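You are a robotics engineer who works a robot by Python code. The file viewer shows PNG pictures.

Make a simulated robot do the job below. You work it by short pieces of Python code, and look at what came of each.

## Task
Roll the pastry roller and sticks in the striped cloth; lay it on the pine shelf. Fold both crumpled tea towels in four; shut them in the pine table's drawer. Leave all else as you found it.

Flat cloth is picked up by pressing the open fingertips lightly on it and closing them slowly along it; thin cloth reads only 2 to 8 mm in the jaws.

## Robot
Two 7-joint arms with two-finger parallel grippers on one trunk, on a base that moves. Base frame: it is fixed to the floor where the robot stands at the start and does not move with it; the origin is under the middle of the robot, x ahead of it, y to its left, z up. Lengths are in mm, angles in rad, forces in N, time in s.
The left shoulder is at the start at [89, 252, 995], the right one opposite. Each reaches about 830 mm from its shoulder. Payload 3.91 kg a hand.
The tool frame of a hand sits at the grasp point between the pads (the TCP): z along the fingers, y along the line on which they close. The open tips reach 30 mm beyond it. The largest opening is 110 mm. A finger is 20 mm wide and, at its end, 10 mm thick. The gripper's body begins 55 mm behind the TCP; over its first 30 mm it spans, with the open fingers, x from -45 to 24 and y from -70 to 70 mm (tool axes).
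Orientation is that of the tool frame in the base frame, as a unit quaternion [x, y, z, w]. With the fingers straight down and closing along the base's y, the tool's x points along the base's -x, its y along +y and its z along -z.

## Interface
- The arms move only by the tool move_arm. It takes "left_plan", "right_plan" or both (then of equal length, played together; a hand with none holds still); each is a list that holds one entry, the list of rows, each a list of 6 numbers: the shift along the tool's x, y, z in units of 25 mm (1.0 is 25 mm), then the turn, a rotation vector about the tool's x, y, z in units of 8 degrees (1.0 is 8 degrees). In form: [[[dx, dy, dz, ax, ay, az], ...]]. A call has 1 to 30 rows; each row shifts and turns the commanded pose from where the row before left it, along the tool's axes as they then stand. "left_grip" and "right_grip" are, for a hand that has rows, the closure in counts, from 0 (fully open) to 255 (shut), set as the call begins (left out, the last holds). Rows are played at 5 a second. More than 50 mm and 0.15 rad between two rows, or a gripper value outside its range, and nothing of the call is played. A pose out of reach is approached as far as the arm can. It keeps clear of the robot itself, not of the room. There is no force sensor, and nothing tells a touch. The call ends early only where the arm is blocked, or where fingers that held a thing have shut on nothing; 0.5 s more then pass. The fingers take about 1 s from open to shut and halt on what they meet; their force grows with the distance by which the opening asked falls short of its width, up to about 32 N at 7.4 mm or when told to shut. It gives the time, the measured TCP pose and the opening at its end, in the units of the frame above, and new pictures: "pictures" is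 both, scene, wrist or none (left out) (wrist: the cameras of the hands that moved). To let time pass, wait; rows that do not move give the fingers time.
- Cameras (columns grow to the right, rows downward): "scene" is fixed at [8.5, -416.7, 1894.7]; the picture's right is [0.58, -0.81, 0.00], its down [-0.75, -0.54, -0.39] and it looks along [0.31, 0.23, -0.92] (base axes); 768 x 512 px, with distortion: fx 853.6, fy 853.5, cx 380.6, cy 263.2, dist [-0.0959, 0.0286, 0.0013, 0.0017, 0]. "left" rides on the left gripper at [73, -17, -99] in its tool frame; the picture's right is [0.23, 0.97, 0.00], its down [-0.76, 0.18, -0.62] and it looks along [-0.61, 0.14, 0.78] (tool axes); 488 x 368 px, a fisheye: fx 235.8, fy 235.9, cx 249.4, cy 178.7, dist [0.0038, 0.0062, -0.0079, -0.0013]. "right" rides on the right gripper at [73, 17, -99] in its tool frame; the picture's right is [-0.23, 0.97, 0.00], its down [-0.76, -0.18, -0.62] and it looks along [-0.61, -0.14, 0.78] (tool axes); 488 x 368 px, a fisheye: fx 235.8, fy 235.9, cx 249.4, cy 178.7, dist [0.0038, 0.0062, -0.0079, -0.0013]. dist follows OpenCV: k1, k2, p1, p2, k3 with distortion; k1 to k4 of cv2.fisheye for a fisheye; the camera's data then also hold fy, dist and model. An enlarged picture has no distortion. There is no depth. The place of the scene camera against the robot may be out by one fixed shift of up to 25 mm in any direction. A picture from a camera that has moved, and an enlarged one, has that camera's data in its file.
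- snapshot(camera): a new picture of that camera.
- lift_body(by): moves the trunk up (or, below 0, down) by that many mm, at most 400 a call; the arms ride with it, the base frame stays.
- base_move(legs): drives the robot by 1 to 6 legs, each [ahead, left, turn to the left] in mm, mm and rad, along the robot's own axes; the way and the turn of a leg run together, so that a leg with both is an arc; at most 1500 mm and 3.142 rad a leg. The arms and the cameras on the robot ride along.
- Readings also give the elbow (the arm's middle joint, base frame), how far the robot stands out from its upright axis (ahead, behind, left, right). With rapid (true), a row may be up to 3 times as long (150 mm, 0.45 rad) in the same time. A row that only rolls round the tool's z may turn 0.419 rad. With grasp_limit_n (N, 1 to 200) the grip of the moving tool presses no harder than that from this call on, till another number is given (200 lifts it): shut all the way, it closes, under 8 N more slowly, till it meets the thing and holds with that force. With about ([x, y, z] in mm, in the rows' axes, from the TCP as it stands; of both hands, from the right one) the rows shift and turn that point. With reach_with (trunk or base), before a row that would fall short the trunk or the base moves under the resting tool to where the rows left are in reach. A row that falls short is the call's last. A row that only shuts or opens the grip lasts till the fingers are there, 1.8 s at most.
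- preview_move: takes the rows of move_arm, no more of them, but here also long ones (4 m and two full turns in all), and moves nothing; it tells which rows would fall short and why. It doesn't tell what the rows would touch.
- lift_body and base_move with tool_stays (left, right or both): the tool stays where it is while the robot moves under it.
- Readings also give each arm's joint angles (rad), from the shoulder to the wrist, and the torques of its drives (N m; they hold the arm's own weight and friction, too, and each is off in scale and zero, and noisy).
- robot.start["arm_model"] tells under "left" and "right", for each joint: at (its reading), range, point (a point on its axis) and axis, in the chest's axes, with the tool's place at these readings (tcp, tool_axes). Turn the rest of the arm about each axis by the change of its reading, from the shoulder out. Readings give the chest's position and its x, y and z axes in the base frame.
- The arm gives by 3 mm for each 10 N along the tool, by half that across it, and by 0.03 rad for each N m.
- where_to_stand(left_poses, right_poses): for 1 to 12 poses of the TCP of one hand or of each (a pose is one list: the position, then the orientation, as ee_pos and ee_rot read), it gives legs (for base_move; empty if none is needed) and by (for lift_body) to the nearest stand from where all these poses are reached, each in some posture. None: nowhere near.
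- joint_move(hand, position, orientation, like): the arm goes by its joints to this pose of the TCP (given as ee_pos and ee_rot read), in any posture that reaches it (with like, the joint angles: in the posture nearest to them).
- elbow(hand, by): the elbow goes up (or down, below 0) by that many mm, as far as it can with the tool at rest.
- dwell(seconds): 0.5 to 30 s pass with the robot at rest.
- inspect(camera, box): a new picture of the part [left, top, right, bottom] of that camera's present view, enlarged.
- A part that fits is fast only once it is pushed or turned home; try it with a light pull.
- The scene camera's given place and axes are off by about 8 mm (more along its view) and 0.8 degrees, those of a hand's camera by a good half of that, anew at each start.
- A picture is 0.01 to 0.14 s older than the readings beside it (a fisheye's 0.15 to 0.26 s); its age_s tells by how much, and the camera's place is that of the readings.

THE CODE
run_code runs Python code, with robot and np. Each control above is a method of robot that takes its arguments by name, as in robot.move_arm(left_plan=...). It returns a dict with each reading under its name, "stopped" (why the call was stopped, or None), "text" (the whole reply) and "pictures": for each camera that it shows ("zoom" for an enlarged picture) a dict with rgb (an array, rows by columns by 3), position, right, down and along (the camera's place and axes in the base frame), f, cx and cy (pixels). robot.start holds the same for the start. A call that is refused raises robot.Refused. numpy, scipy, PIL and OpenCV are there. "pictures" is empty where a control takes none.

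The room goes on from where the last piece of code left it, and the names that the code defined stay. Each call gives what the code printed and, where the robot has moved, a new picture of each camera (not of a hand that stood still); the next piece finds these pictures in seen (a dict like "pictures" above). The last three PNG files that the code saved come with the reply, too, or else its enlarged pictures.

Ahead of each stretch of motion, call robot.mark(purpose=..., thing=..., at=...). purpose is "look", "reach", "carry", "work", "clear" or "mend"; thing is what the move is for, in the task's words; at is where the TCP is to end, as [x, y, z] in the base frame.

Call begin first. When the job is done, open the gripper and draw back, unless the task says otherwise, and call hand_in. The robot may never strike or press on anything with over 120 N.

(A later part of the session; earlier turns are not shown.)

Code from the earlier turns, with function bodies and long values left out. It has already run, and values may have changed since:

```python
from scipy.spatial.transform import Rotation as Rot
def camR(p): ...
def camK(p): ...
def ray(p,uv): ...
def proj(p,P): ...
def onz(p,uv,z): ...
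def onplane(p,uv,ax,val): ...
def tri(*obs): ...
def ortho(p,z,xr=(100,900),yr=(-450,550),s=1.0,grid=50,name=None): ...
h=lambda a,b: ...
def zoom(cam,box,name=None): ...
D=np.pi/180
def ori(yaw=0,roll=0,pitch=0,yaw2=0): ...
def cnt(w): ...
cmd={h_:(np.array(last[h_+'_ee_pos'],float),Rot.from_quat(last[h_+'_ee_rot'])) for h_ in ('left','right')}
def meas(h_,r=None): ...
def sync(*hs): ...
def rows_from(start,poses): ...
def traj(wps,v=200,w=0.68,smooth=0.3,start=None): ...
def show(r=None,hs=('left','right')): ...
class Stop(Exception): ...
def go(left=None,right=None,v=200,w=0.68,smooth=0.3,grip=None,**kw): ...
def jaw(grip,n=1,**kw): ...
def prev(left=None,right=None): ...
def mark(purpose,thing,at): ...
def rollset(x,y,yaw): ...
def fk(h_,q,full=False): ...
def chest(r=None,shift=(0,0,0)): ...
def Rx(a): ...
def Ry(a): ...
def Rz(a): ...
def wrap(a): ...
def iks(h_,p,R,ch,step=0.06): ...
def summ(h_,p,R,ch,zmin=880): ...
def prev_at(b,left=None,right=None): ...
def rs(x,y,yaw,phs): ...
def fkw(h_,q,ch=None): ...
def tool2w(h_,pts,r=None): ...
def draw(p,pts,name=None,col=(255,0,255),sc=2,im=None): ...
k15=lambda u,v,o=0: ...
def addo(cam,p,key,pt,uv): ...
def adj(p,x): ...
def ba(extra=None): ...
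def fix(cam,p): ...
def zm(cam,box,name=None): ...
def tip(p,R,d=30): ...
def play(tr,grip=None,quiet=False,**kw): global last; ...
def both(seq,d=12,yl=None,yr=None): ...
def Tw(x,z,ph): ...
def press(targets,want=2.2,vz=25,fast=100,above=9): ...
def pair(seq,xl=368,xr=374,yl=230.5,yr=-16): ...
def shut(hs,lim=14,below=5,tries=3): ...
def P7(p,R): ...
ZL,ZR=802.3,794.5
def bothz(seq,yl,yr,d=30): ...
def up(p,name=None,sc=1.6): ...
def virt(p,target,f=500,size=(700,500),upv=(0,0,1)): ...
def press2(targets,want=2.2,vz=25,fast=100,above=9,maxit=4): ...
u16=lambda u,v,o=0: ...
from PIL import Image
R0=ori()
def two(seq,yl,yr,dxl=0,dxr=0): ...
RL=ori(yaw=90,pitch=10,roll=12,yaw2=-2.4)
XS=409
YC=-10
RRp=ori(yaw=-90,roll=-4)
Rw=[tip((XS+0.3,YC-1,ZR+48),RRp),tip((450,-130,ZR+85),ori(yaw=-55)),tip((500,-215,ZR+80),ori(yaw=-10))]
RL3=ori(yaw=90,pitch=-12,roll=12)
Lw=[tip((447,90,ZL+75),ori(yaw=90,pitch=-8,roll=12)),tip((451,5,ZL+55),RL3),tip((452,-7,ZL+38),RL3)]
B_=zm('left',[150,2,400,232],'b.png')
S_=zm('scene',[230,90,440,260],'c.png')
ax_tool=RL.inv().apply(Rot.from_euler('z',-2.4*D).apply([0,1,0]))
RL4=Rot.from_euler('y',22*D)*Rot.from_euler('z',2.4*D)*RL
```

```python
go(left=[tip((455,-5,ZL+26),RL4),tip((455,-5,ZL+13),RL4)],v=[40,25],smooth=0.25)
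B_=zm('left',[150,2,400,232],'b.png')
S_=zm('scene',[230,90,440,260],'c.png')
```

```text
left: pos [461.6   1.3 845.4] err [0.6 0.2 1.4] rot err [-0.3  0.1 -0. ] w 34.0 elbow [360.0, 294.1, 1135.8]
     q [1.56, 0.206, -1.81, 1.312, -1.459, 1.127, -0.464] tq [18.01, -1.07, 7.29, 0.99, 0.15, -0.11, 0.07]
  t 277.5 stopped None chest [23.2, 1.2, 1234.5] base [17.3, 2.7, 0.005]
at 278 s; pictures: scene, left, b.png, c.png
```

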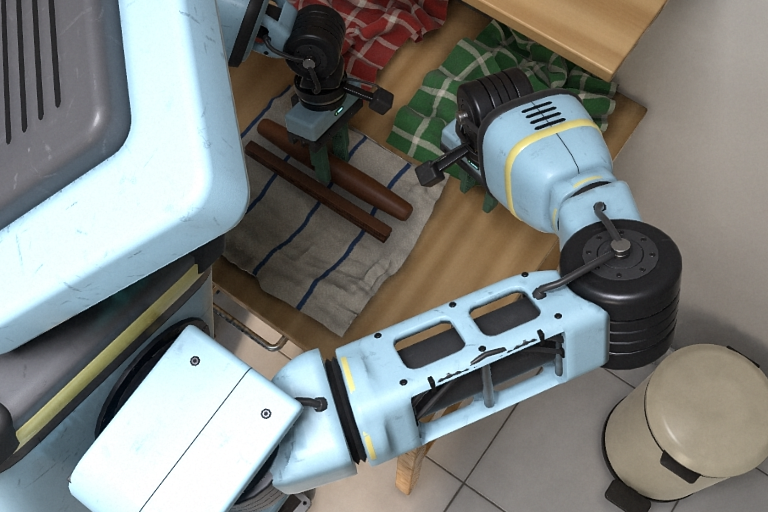

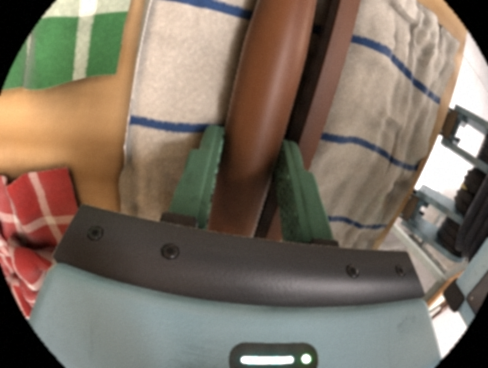

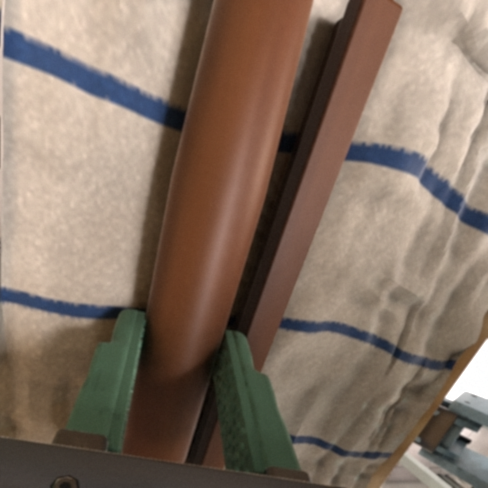

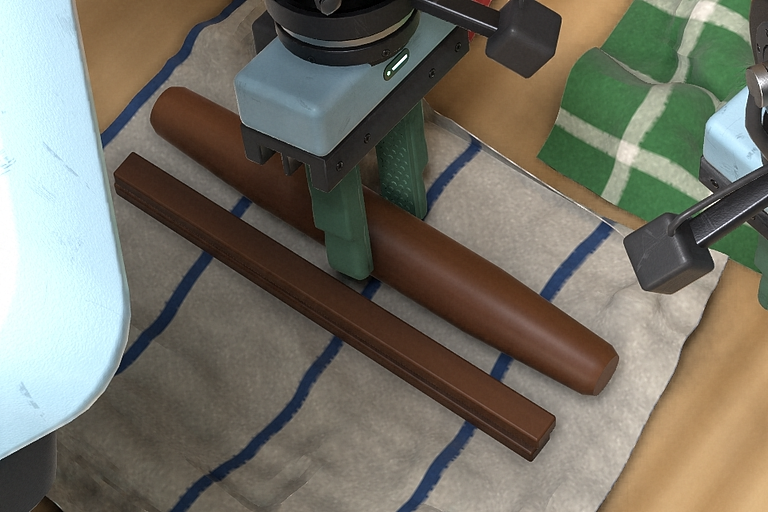

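```python
mark('work','pastry roller',tip((439,-5,ZL+24),RL4)[0])
go(left=[tip((457,-5,ZL+14.5),RL4)],v=8,smooth=0.2,grip={'left':41},quiet=True)
go(left=[tip((457,-5,ZL+24),RL4),tip((440,-5,ZL+26),RL4)],v=[25,14],smooth=0.25)
B_=zm('left',[150,2,400,232],'b.png')
S_=zm('scene',[230,90,440,260],'c.png')
```

```text
left: pos [446.8   0.9 856.8] err [ 0.8 -0.2 -0.2] rot err [ 0.1  0.3 -0. ] w 41.2 elbow [361.1, 302.0, 1143.1]
     q [1.583, 0.229, -1.813, 1.4, -1.471, 1.134, -0.394] tq [19.22, -0.45, 8.4, 1.84, 0.24, -0.15, 0.09]
  t 280.8 stopped None chest [23.4, 1.2, 1234.4] base [17.3, 2.7, 0.005]
at 281 s; pictures: scene, left, b.png, c.png
```

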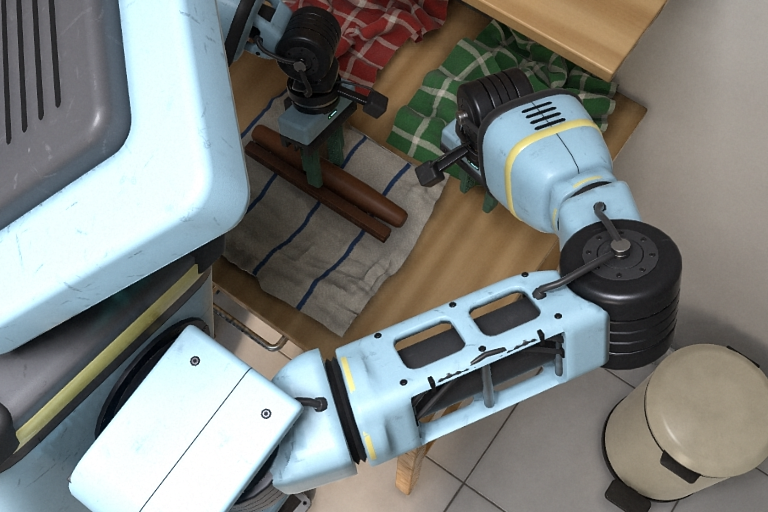

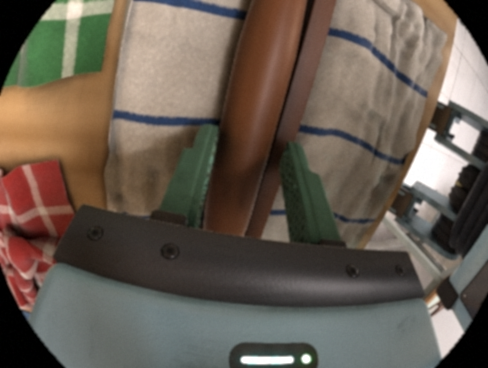

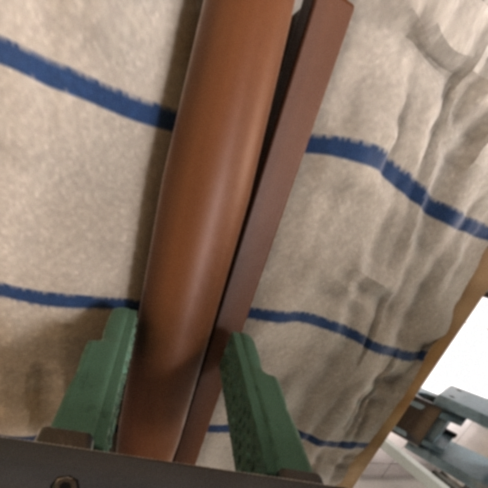

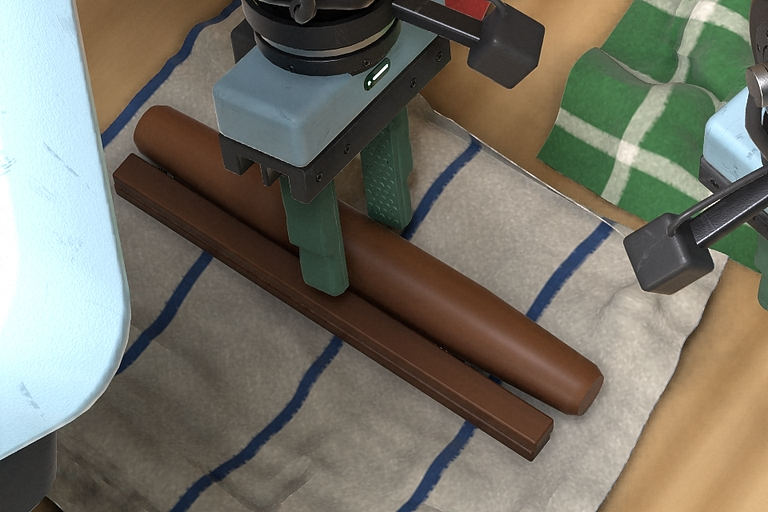

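```python
mark('clear','pastry roller',tip((443,-5,ZL+52),RL4)[0])
go(left=[tip((443,-5,ZL+52),RL4)],v=45,smooth=0.2,quiet=True)
Lw=[tip((485,80,ZL+75),ori(yaw=40,roll=4)),tip((527,117,ZL+48),R0)]
Rw=[tip((505,-195,ZR+75),ori(yaw=-6)),tip((528,-124,ZR+48),R0)]
prev(Lw,Rw)
mark('reach','striped cloth',tip((528,-124,ZR),R0)[0])
go(left=Lw,right=Rw,v=[170,130],w=0.72,grip={'left':34,'right':34})
A_=zm('right',[160,10,340,200],'a.png')
B_=zm('left',[160,10,340,200],'b.png')
i1=ortho(A_,796,(420,600),(-190,-50),4,20)
i2=ortho(B_,804,(420,600),(40,180),4,20)
Image.fromarray(np.hstack([i2,i1])).save('o.png')
```

```text
every row is in reach
  left: pos [527.7 117.  881.1] err [0.7 0.  0.8] rot err [ 0.1 -0.2  0. ] w 35.1 elbow [358.1, 349.0, 1183.8]
     q [1.71, 0.374, -1.888, 1.398, -1.621, 1.199, -2.093] tq [20.33, 0.49, 8.53, 0.85, -0.03, -0.01, 0.1]
  right: pos [ 528.3 -124.4  873.1] err [ 0.3 -0.4  0.6] rot err [ 0.1  0.1 -0.2] w 34.2 elbow [362.0, -346.9, 1196.9]
     q [1.759, 0.377, -1.993, 1.398, -1.552, 1.121, -2.107] tq [18.01, -0.3, 8.17, -1.82, -0.12, -0.01, -0.01]
  t 285.3 stopped None chest [23.0, 1.0, 1234.8] base [17.3, 2.7, 0.005]
at 285 s; pictures: scene, right, left, a.png, b.png, o.png
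```

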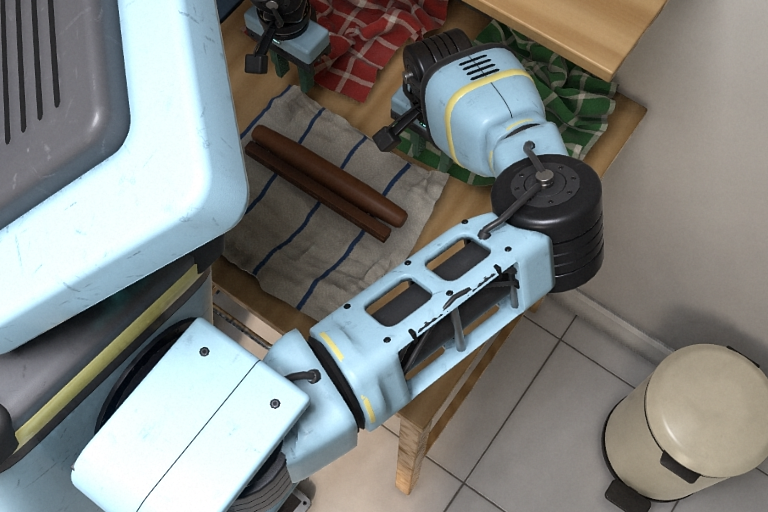

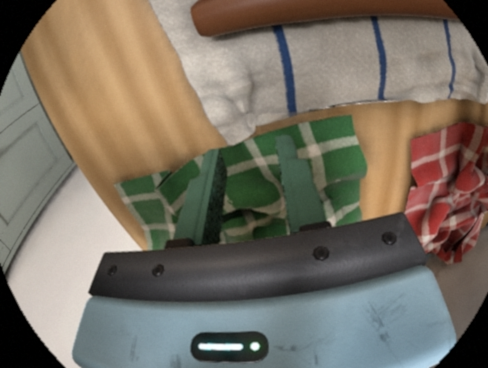

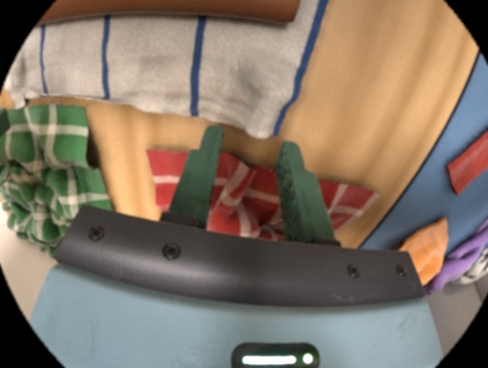

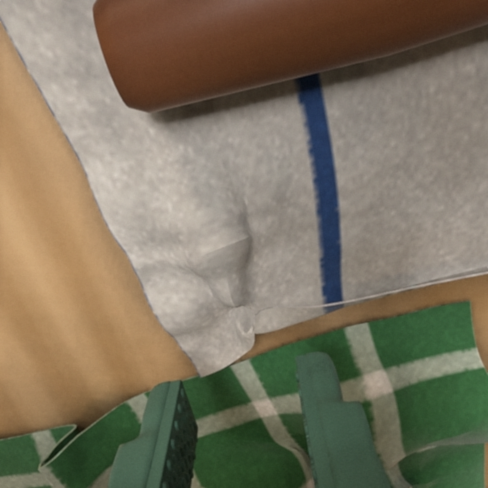

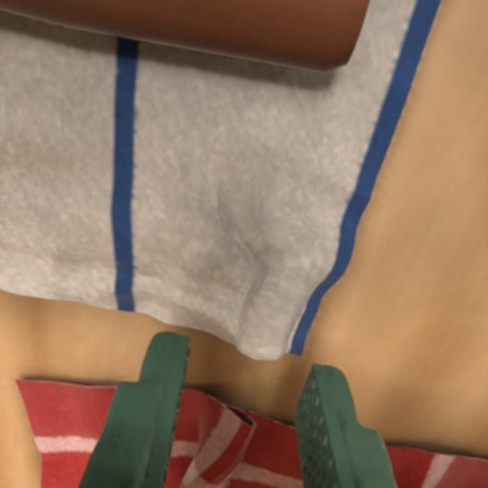

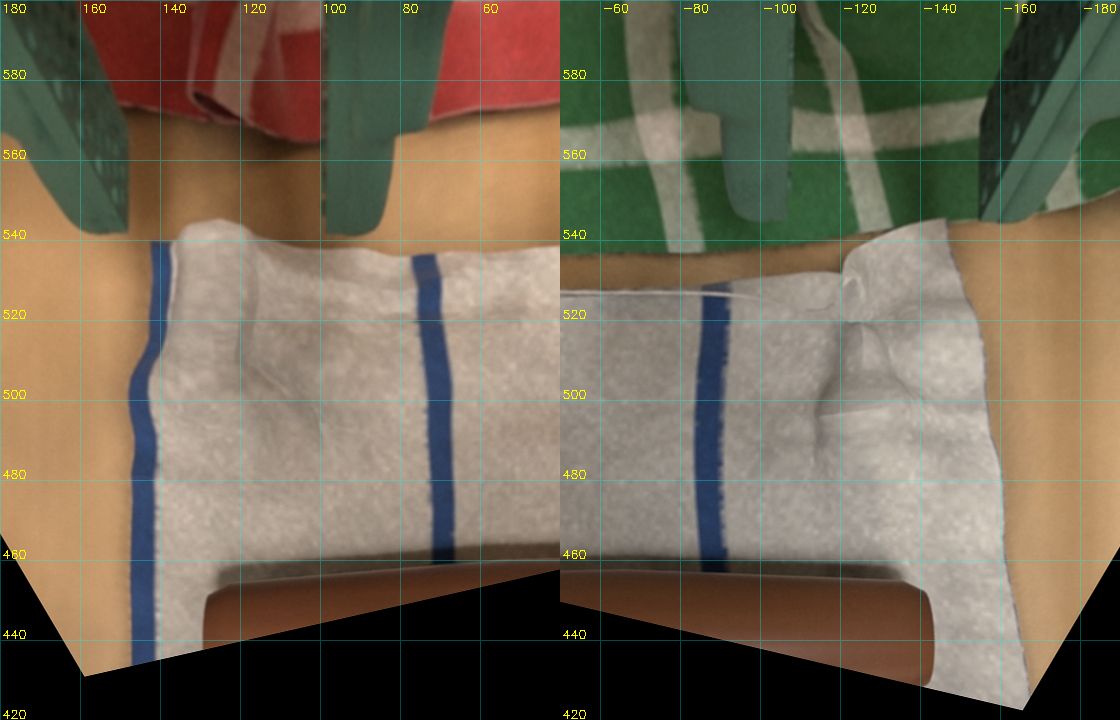

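```python
press2({'left':((528,121,ZL+1),R0),'right':((524,-127,ZR+0.5),R0)},want=2.3)
go(left=[(cmd['left'][0]+[0,-13,0],None)],right=[(cmd['right'][0]+[0,13,0],None)],v=16,smooth=0.1,grip={'left':0,'right':0},grasp_limit_n=10,quiet=True)
shut(['left','right'],14,5)
show()
```

```text
press {'left': (1.9, 832.9, 17.8), 'right': (2.5, 825.2, 15.87)}
  widths [2.1, 2.1]
  left: pos [528.1 107.6 832.9] err [ 0.1 -0.4  1.9] rot err [ 0.   0.1 -0.3] w 2.1 elbow [358.9, 327.1, 1156.8]
     q [1.634, 0.305, -1.929, 1.281, -1.637, 1.124, -2.126] tq [18.99, 0.22, 7.08, 1.24, 0.09, 0.04, 0.1]
  right: pos [ 524.6 -113.8  825.3] err [0.6 0.2 2.6] rot err [ 0.3 -0.3 -0.3] w 2.1 elbow [362.9, -327.0, 1170.2]
     q [1.682, 0.316, -2.037, 1.311, -1.581, 1.037, -2.101] tq [14.99, 0.1, 6.44, -0.99, 0.19, -0.07, -0.06]
  t 289.1 stopped None chest [22.4, 1.0, 1234.6] base [17.3, 2.6, 0.005]
at 289 s; pictures: scene, right, left
```

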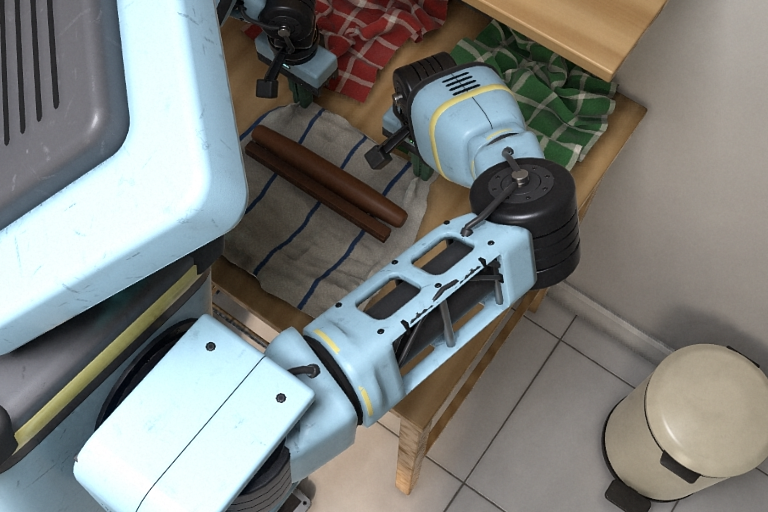

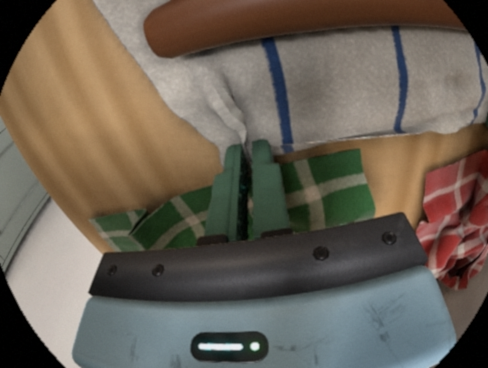

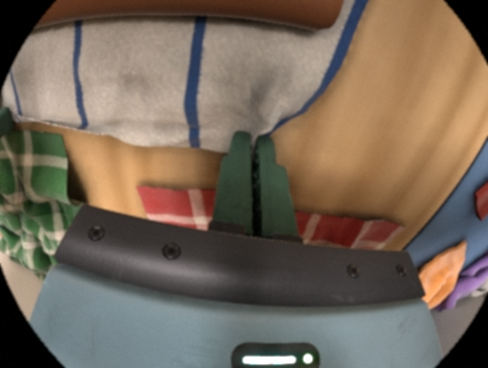

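```python
def Epath(seq,yl,yr,dxl=0,dxr=0,sg=1):
    L=[];R_=[]
    for s_ in seq:
        x,h,p=s_[:3]; a1=s_[3] if len(s_)>3 else yl; a2=s_[4] if len(s_)>4 else yr
        R=ori(pitch=p); o=-sg*10*R.apply([1,0,0])
        L.append(tip(np.array((x+dxl,a1,ZL+0.5+h))+o,R)); R_.append(tip(np.array((x+dxr,a2,ZR+0.5+h))+o,R))
    return L,R_
Lw,Rw=Epath([(513,12,2,108,-114),(497,38,10,110,-116),(468,60,24),(440,57,38),(421,45,45)],111,-117,dxl=1,dxr=0)
prev(Lw,Rw)
mark('work','striped cloth',Lw[-1][0])
go(left=Lw,right=Rw,v=[50,70,70,60,45],w=0.5,smooth=0.3,grasp_limit_n=14)
S_=zm('scene',[230,90,440,260],'c.png')
A_=zm('right',[140,40,400,240],'a.png')
B_=zm('left',[90,40,350,240],'b.png')
```

```text
every row is in reach
  left: pos [408.9 110.6 876.8] err [ 1.  -0.4  0.7] rot err [ 0.1 -0.  -0.1] w 2.1 elbow [350.0, 365.0, 1167.9]
     q [1.686, 0.408, -2.236, 2.18, -2.859, 1.478, -0.972] tq [14.23, 0.09, 6.91, 3.05, -0.53, 0.24, 0.08]
  right: pos [ 407.6 -117.7  868.9] err [ 0.7 -0.7  0.6] rot err [ 0.1 -0.2 -0.1] w 2.1 elbow [359.1, -350.9, 1186.1]
     q [1.752, 0.372, -2.351, 2.182, -2.864, 1.44, -0.855] tq [13.05, -0.09, 6.7, 0.93, -0.47, 0.39, -0.07]
  t 292.6 stopped None chest [23.0, 1.0, 1235.0] base [17.3, 2.7, 0.005]
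at 293 s; pictures: scene, right, left, c.png, a.png, b.png
```

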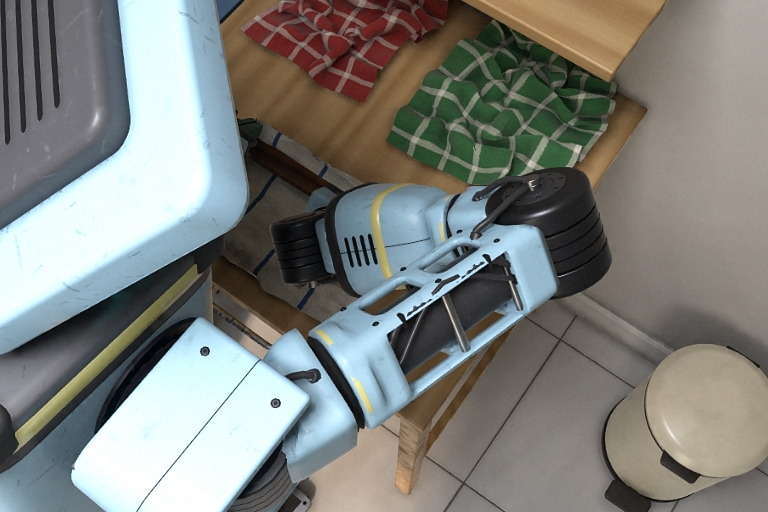

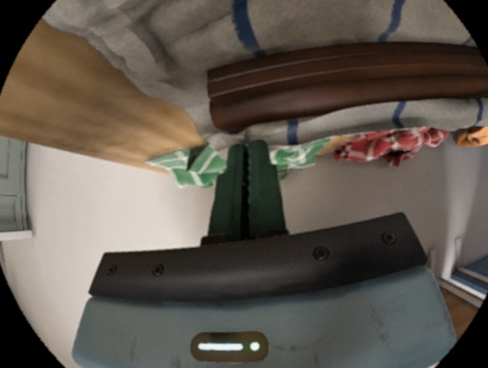

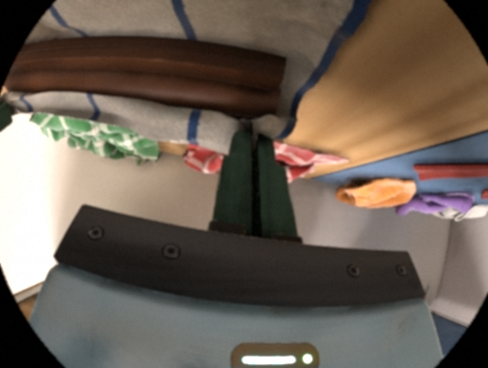

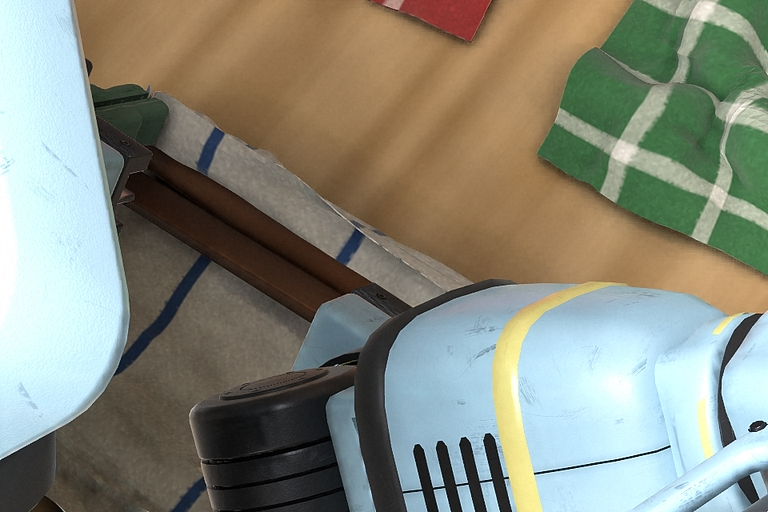

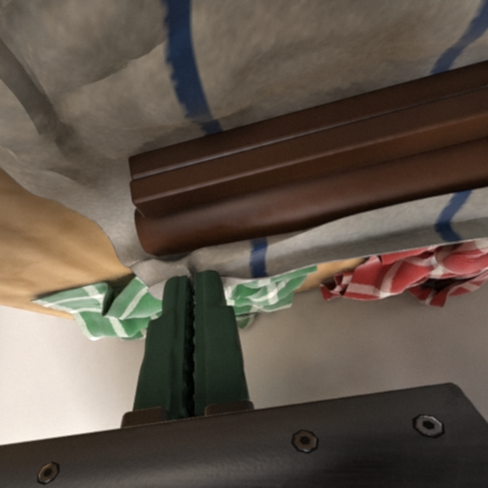

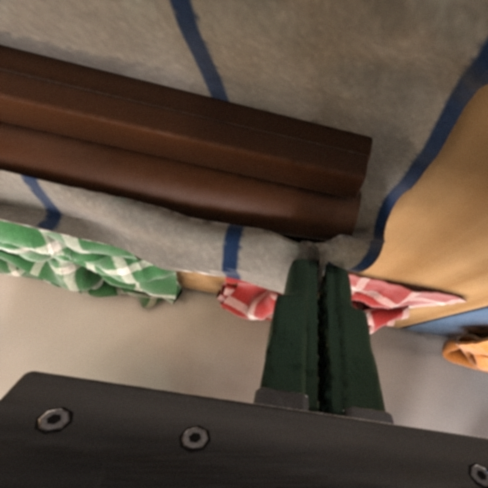

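```python
print('s2 end',tri((A_,(447,243)),(B_,(48,226)),(S_,(362,229))))
print('s3 end',tri((B_,(230,277)),(S_,(220,129))))
print('s2 low',tri((A_,(463,194)),(B_,(27,178))))
print('stack',onz(S_,(210,256),799).round(1), onz(S_,(131,197),819).round(1),onz(S_,(308,310),819).round(1))
Lw,Rw=Epath([(405,39,44),(396,35,42)],113,-119,dxl=1)
prev(Lw,Rw)
```

```text
s2 end (array([444.6,  -6.4, 845.3]), [1.2, 4.4, 3.6])
s3 end (array([441.7,  74.1, 856.1]), [0.5, 0.5])
s2 low (array([430.3,  -5.3, 832.5]), [3.3, 3.3])
stack [[406.2  60.  799. ]] [[402.1 102.5 819. ]] [[402.9  -4.6 819. ]]
every row is in reach
at 293 s; pictures: scene
```

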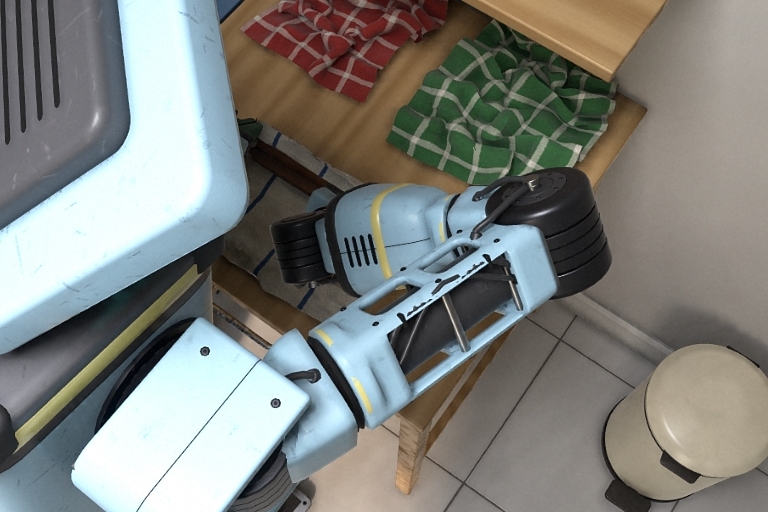

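```python
Lw,Rw=Epath([(409,40,45)],113,-119,dxl=1)
go(left=Lw,right=Rw,v=25,smooth=0.2,quiet=True)
Lw,Rw=Epath([(405,37,45),(385,30,43),(368,34,40)],114,-120,dxl=1)
prev(Lw,Rw)
mark('clear','striped cloth',Lw[-1][0])
go(left=Lw,right=Rw,v=[12,35,45],smooth=0.2,grip={'left':15,'right':15})
S_=zm('scene',[230,90,440,260],'c.png')
A_=zm('right',[140,40,400,240],'a.png')
B_=zm('left',[90,40,350,240],'b.png')
```

```text
every row is in reach
  left: pos [358.1 113.7 866.4] err [ 0.7 -0.3  0.2] rot err [ 0.  -0.1 -0.1] w 15.1 elbow [358.0, 345.9, 1173.8]
     q [1.719, 0.346, -2.334, 2.279, -2.806, 1.515, -0.836] tq [13.93, -0.22, 5.91, 3.57, -0.49, 0.37, 0.1]
  right: pos [ 356.4 -120.3  859.4] err [ 0.  -0.3  1. ] rot err [ 0.   0.  -0.1] w 15.1 elbow [365.9, -329.0, 1189.9]
     q [1.777, 0.298, -2.433, 2.281, -2.806, 1.475, -0.726] tq [12.55, 0.69, 5.87, 1.62, -0.55, 0.56, 0.0]
  t 295.9 stopped None chest [23.5, 1.0, 1234.3] base [17.3, 2.7, 0.005]
at 296 s; pictures: scene, right, left, c.png, a.png, b.png
```

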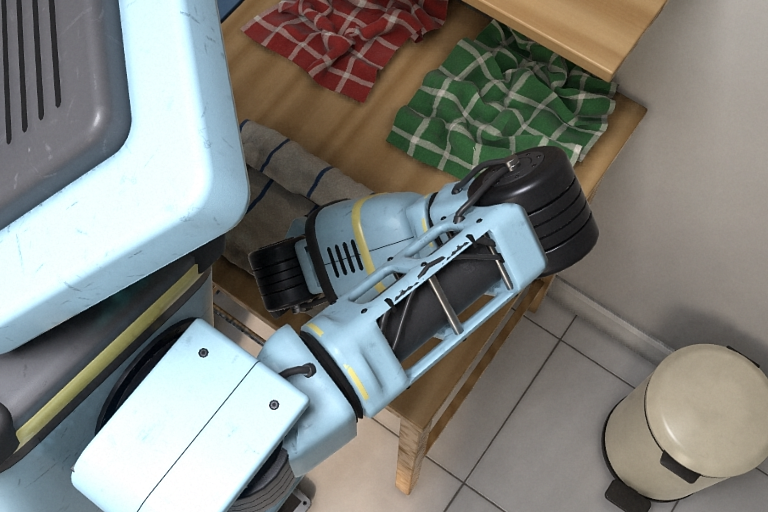

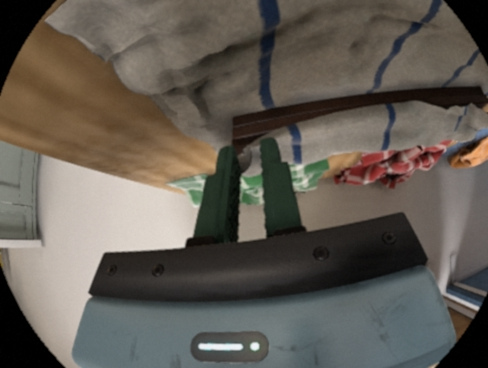

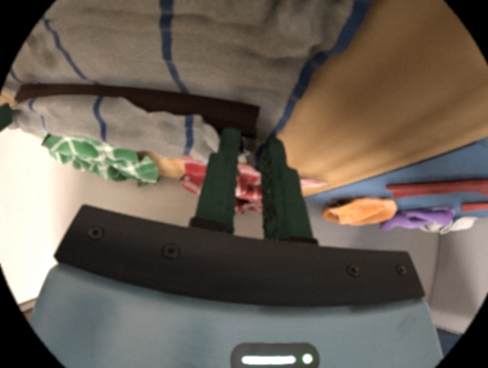

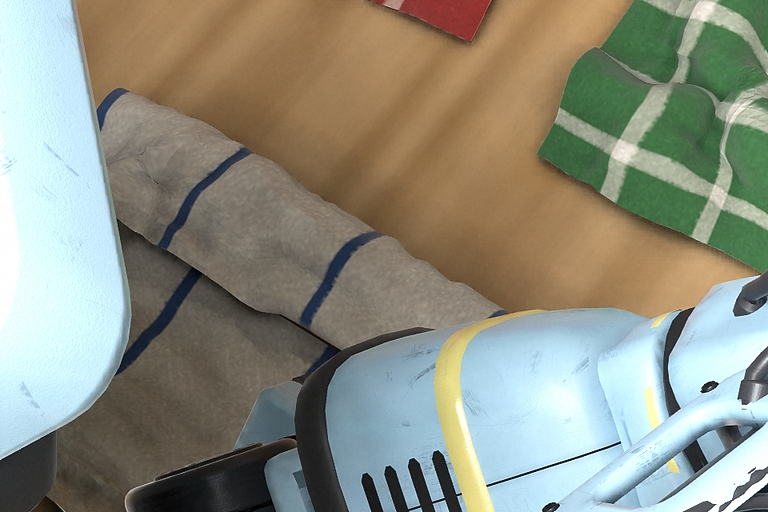

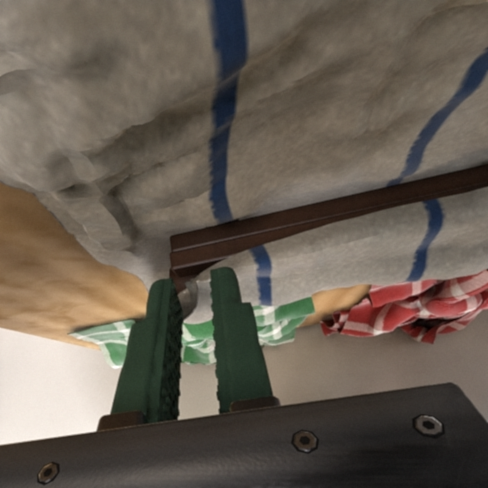

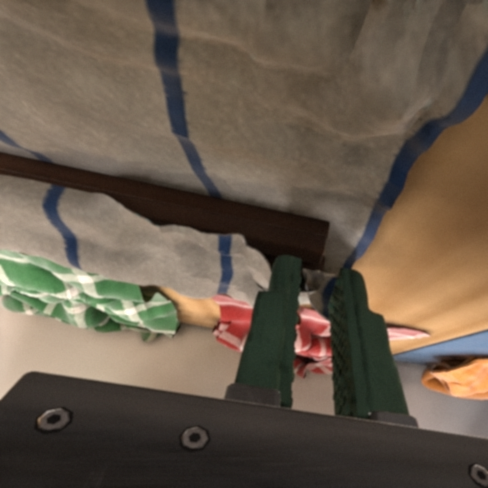

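```python
Lw=[tip((325,118,ZL+55),ori(pitch=20)),tip((272,121,ZL+45),R0)]
Rw=[tip((325,-130,ZR+55),ori(pitch=20)),tip((268,-140,ZR+45),R0)]
prev(Lw+[tip((268,121,ZL-2),R0)],Rw+[tip((266,-140,ZR-2),R0)])
mark('reach','striped cloth',tip((266,-140,ZR),R0)[0])
go(left=Lw,right=Rw,v=[120,120],w=0.55,grip={'left':34,'right':34})
A_=zm('right',[160,60,380,260],'a.png')
B_=zm('left',[120,60,340,260],'b.png')
i1=ortho(A_,796,(220,400),(-190,-50),4,20)
i2=ortho(B_,804,(220,400),(40,180),4,20)
Image.fromarray(np.hstack([i2,i1])).save('o.png')
```

```text
every row is in reach
  left: pos [272.2 121.1 877.7] err [0.2 0.1 0.4] rot err [ 0.   0.3 -0.3] w 34.2 elbow [348.2, 384.1, 1211.2]
     q [1.817, 0.471, -2.194, 2.314, -2.023, 1.127, -1.203] tq [14.31, 0.79, 6.96, 3.26, 0.01, -0.17, 0.01]
  right: pos [ 268.3 -139.8  870.4] err [0.3 0.2 0.9] rot err [ 0.2 -0.2  0. ] w 34.0 elbow [336.0, -408.9, 1197.8]
     q [1.772, 0.569, -2.199, 2.351, -2.101, 1.154, -1.227] tq [12.75, 0.84, 6.39, 2.06, -0.14, 0.15, 0.02]
  t 297.9 stopped None chest [22.7, 1.3, 1235.3] base [17.3, 2.7, 0.005]
at 298 s; pictures: scene, right, left, a.png, b.png, o.png
```

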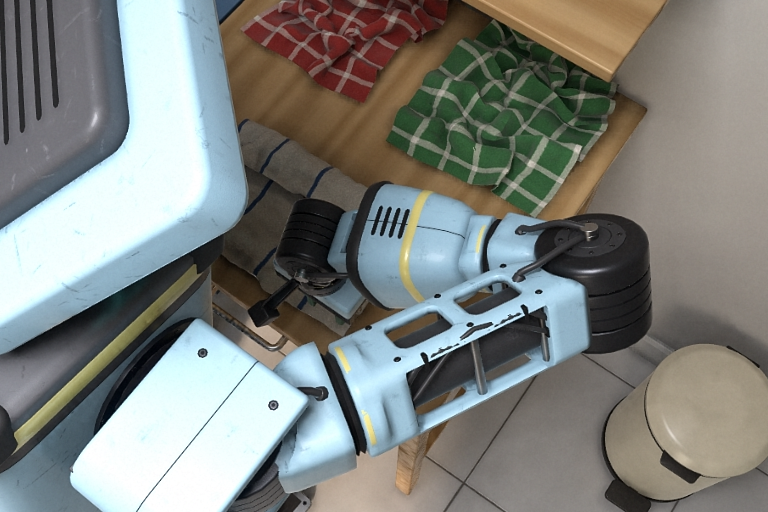

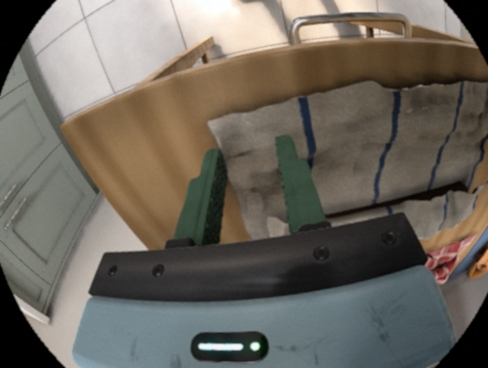

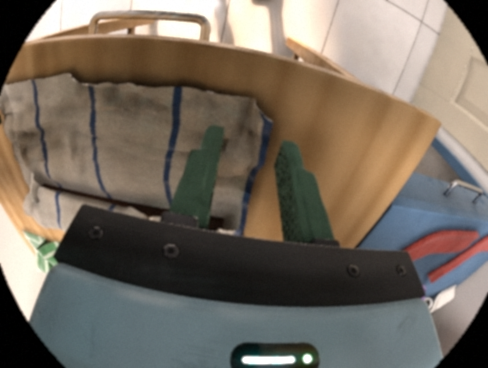

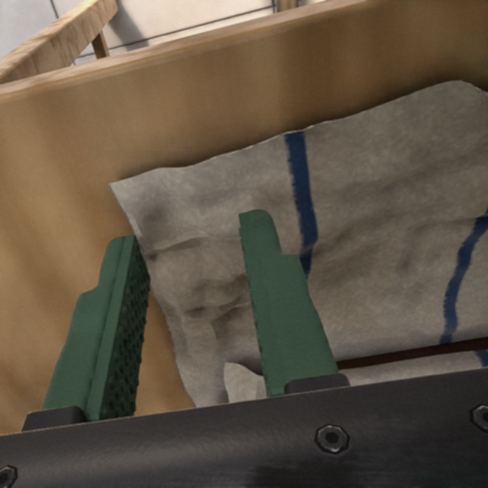

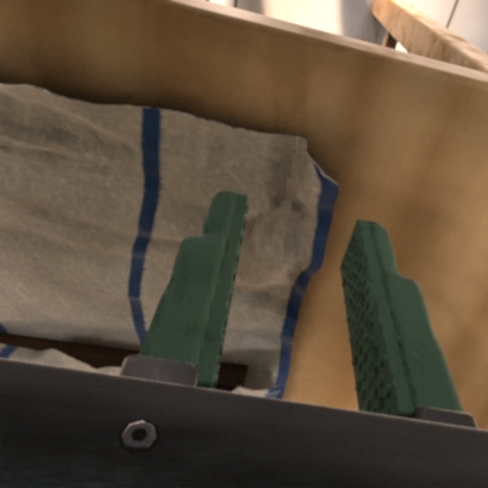

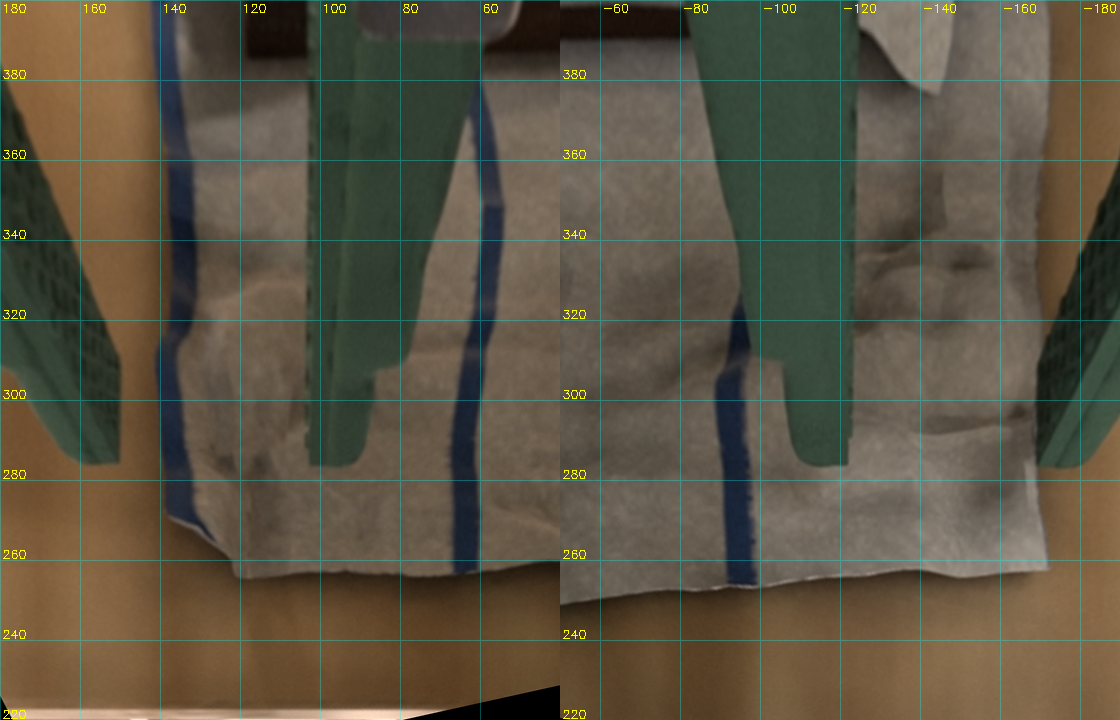

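```python
S_=zm('scene',[230,100,400,250],'c.png')
ortho(S_,820,(340,500),(-100,170),4,10,'o.png')
A2=zm('right',[320,150,488,260],'a.png')
```

```text
at 298 s; pictures: c.png, o.png, a.png
```

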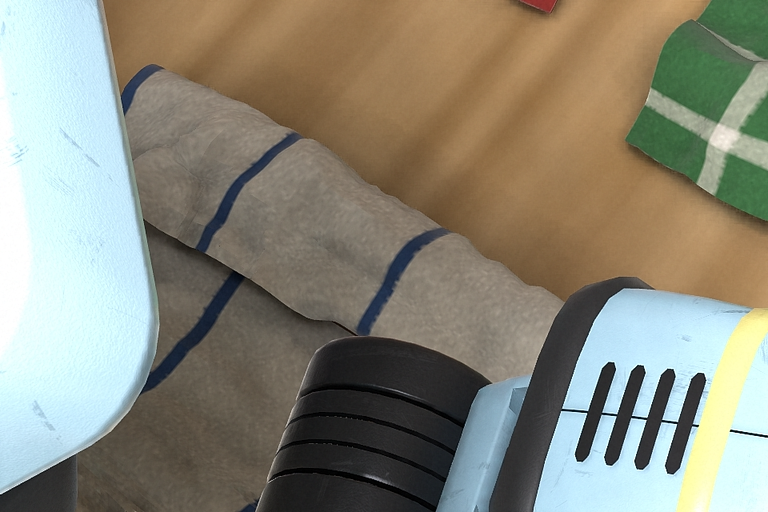

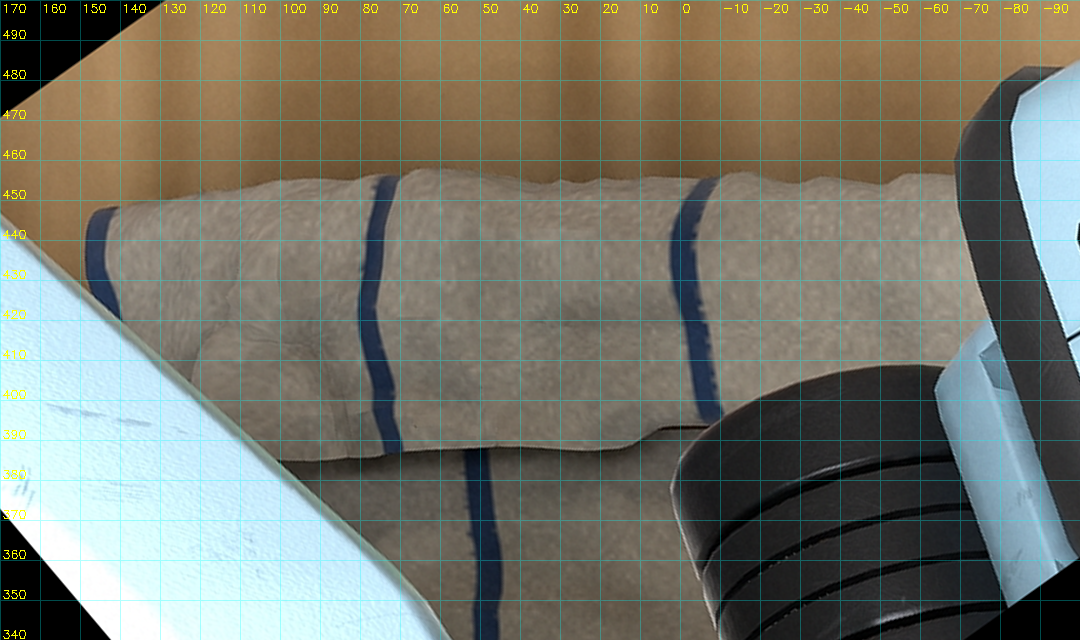

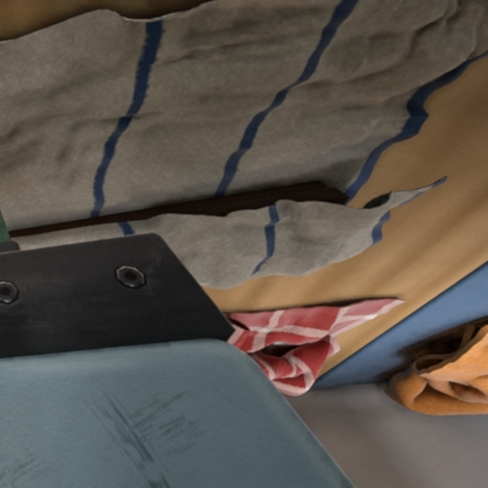

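```python
press2({'left':((266,115,ZL+1),R0),'right':((264,-147,ZR+0.7),R0)},want=2.3)
go(left=[(cmd['left'][0]+[0,-13,0],None)],right=[(cmd['right'][0]+[0,13,0],None)],v=16,smooth=0.1,grip={'left':0,'right':0},grasp_limit_n=10,quiet=True)
shut(['left','right'],14,5)
show()
Lw,Rw=Epath([(280,14,0,102,-134),(302,55,0,104,-133),(342,96,-3,106,-131),(396,111,-8),(439,99,-15),(467,73,-24),(478,42,-32),(471,13,-35)],108,-130,dxl=0,dxr=1,sg=-1)
prev(Lw,Rw)
```

```text
press {'left': (1.1, 832.1, 13.38), 'right': (5.5, 828.4, 8.81)}
  press {'left': (1.2, 832.2, 14.1), 'right': (2.4, 828.5, 10.16)}
  widths [1.9, 1.9]
  left: pos [266.6 102.1 832.2] err [0.6 0.1 1.2] rot err [ 0.  -0.1 -0.2] w 1.9 elbow [353.0, 358.1, 1169.9]
     q [1.695, 0.389, -2.213, 2.213, -2.131, 1.122, -1.152] tq [14.0, -0.07, 6.37, 4.02, 0.08, 0.05, 0.12]
  right: pos [ 265.1 -134.1  828.5] err [ 1.1 -0.1  2.4] rot err [ 0.3 -0.1  0.1] w 1.9 elbow [329.9, -405.0, 1154.1]
     q [1.625, 0.559, -2.175, 2.264, -2.203, 1.168, -1.248] tq [10.19, 1.05, 4.93, 1.68, -0.08, -0.05, 0.02]
  t 302.1 stopped None chest [23.0, 1.4, 1234.4] base [17.3, 2.6, 0.005]
every row is in reach
at 302 s; pictures: scene, right, left
```

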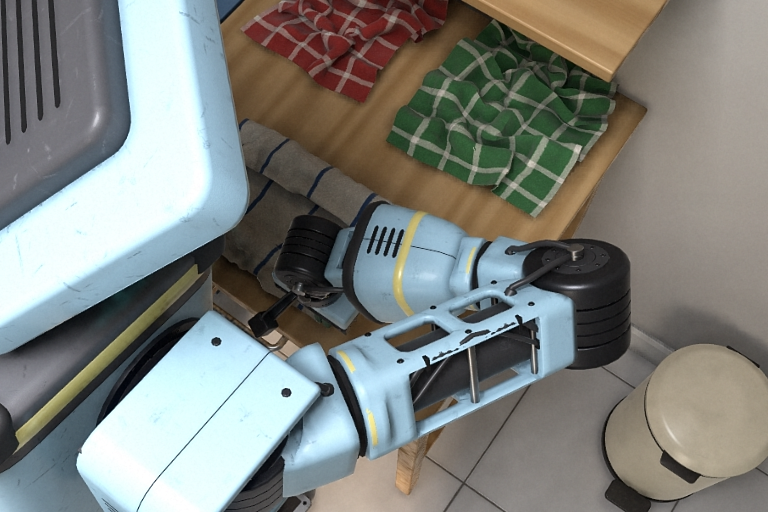

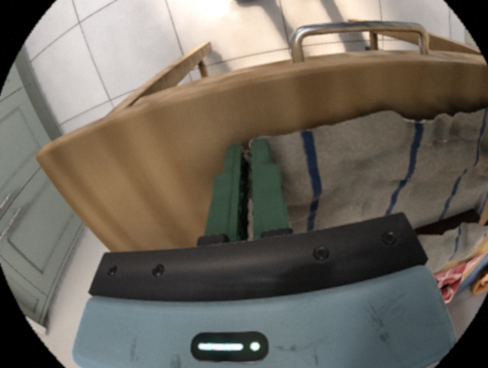

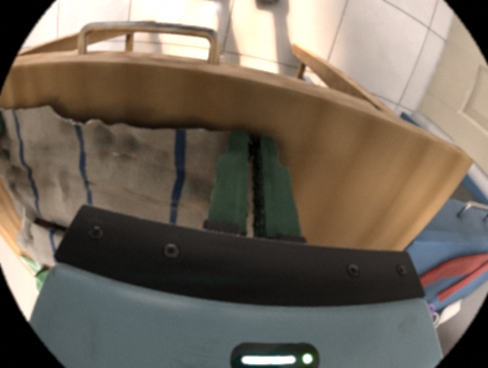

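```python
mark('work','striped cloth',Lw[-1][0])
go(left=Lw[:5],right=Rw[:5],v=[50,80,90,80,70],w=0.5,smooth=0.3,grasp_limit_n=14)
S_=zm('scene',[230,90,440,260],'c.png')
A_=zm('right',[140,0,400,200],'a.png')
B_=zm('left',[90,0,350,200],'b.png')
```

```text
left: pos [438.  107.  933.5] err [ 0.9 -1.   0.1] rot err [ 0.2 -0.2 -0.1] w 2.1 elbow [358.1, 362.0, 1231.9]
     q [1.871, 0.412, -1.974, 1.635, -1.3, 1.29, -2.019] tq [19.09, 0.39, 8.47, 0.5, 0.07, 0.02, 0.06]
  right: pos [ 438.3 -130.3  925.3] err [ 0.2 -0.3 -0.3] rot err [ 0.1 -0.1  0.1] w 2.1 elbow [348.9, -384.0, 1217.0]
     q [1.819, 0.499, -1.925, 1.665, -1.365, 1.323, -2.039] tq [17.03, -0.09, 8.99, -1.3, 0.26, 0.26, -0.08]
  t 306.0 stopped None chest [23.0, 1.1, 1234.5] base [17.3, 2.6, 0.005]
at 306 s; pictures: scene, right, left, c.png, a.png, b.png
```

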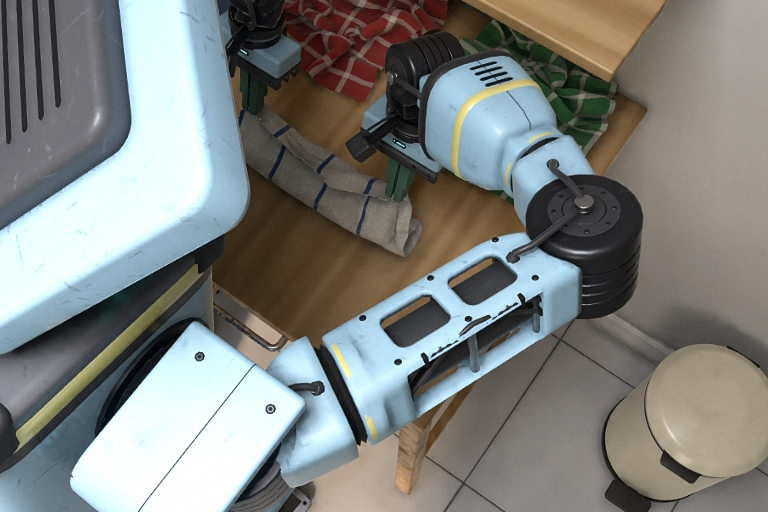

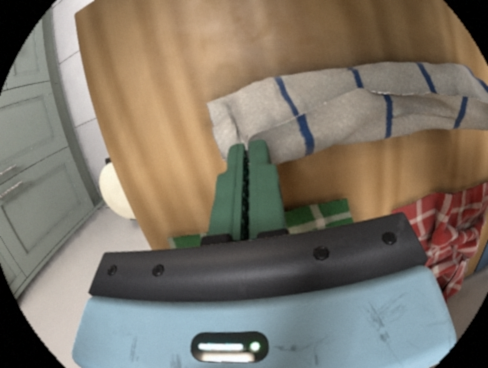

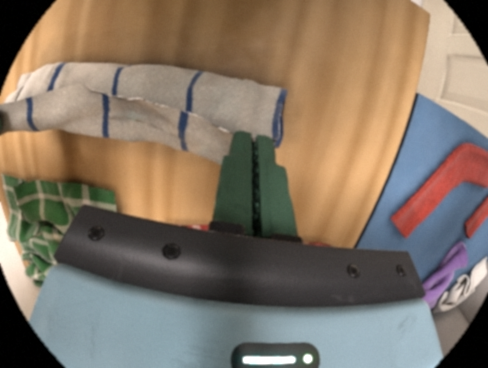

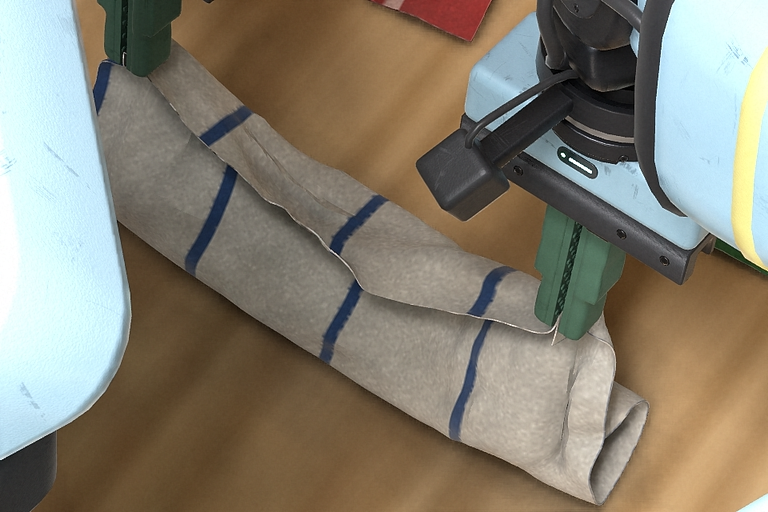

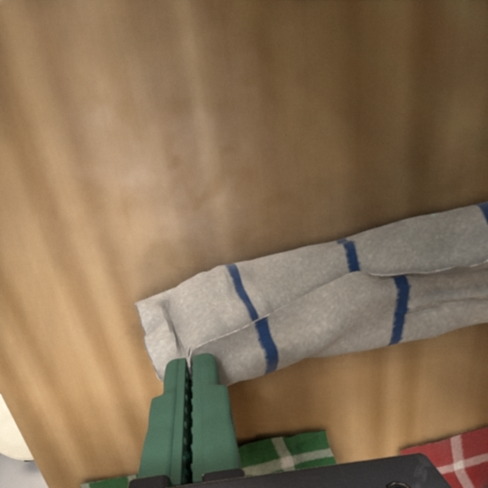

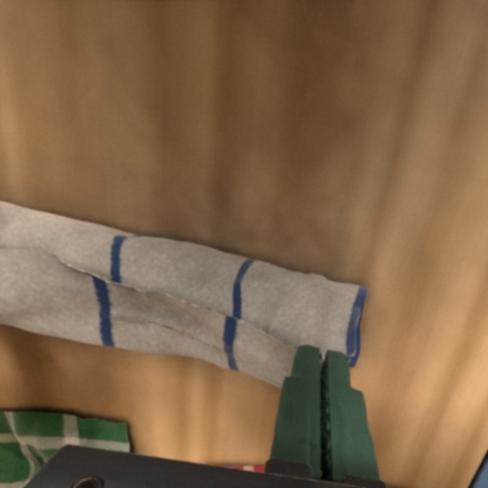

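```python
Lw2,Rw2=Epath([(467,73,-24),(479,42,-32),(476,20,-35)],110,-132,dxl=0,dxr=1,sg=-1)
prev(Lw2,Rw2)
go(left=Lw2,right=Rw2,v=[60,55,40],w=0.5,smooth=0.3)
S_=zm('scene',[230,90,440,260],'c.png')
A_=zm('right',[140,0,400,200],'a.png')
B_=zm('left',[90,0,350,200],'b.png')
```

```text
every row is in reach
  left: pos [486.3 109.4 854. ] err [ 1.3 -0.6  0.9] rot err [ 0.1 -0.3 -0.1] w 2.1 elbow [363.0, 267.1, 1139.8]
     q [1.587, 0.122, -1.934, 0.81, -1.098, 1.607, -2.517] tq [20.77, 0.26, 6.06, -0.05, 0.27, 0.32, 0.12]
  right: pos [ 486.8 -132.4  844.9] err [ 0.8 -0.4 -0.4] rot err [ 0.  -0.2  0. ] w 2.1 elbow [362.0, -284.1, 1133.1]
     q [1.559, 0.19, -1.892, 0.838, -1.154, 1.614, -2.536] tq [19.54, -0.59, 6.14, -1.67, 0.24, 0.57, -0.07]
  t 308.9 stopped None chest [22.9, 1.3, 1234.5] base [17.3, 2.7, 0.005]
at 309 s; pictures: scene, right, left, c.png, a.png, b.png
```

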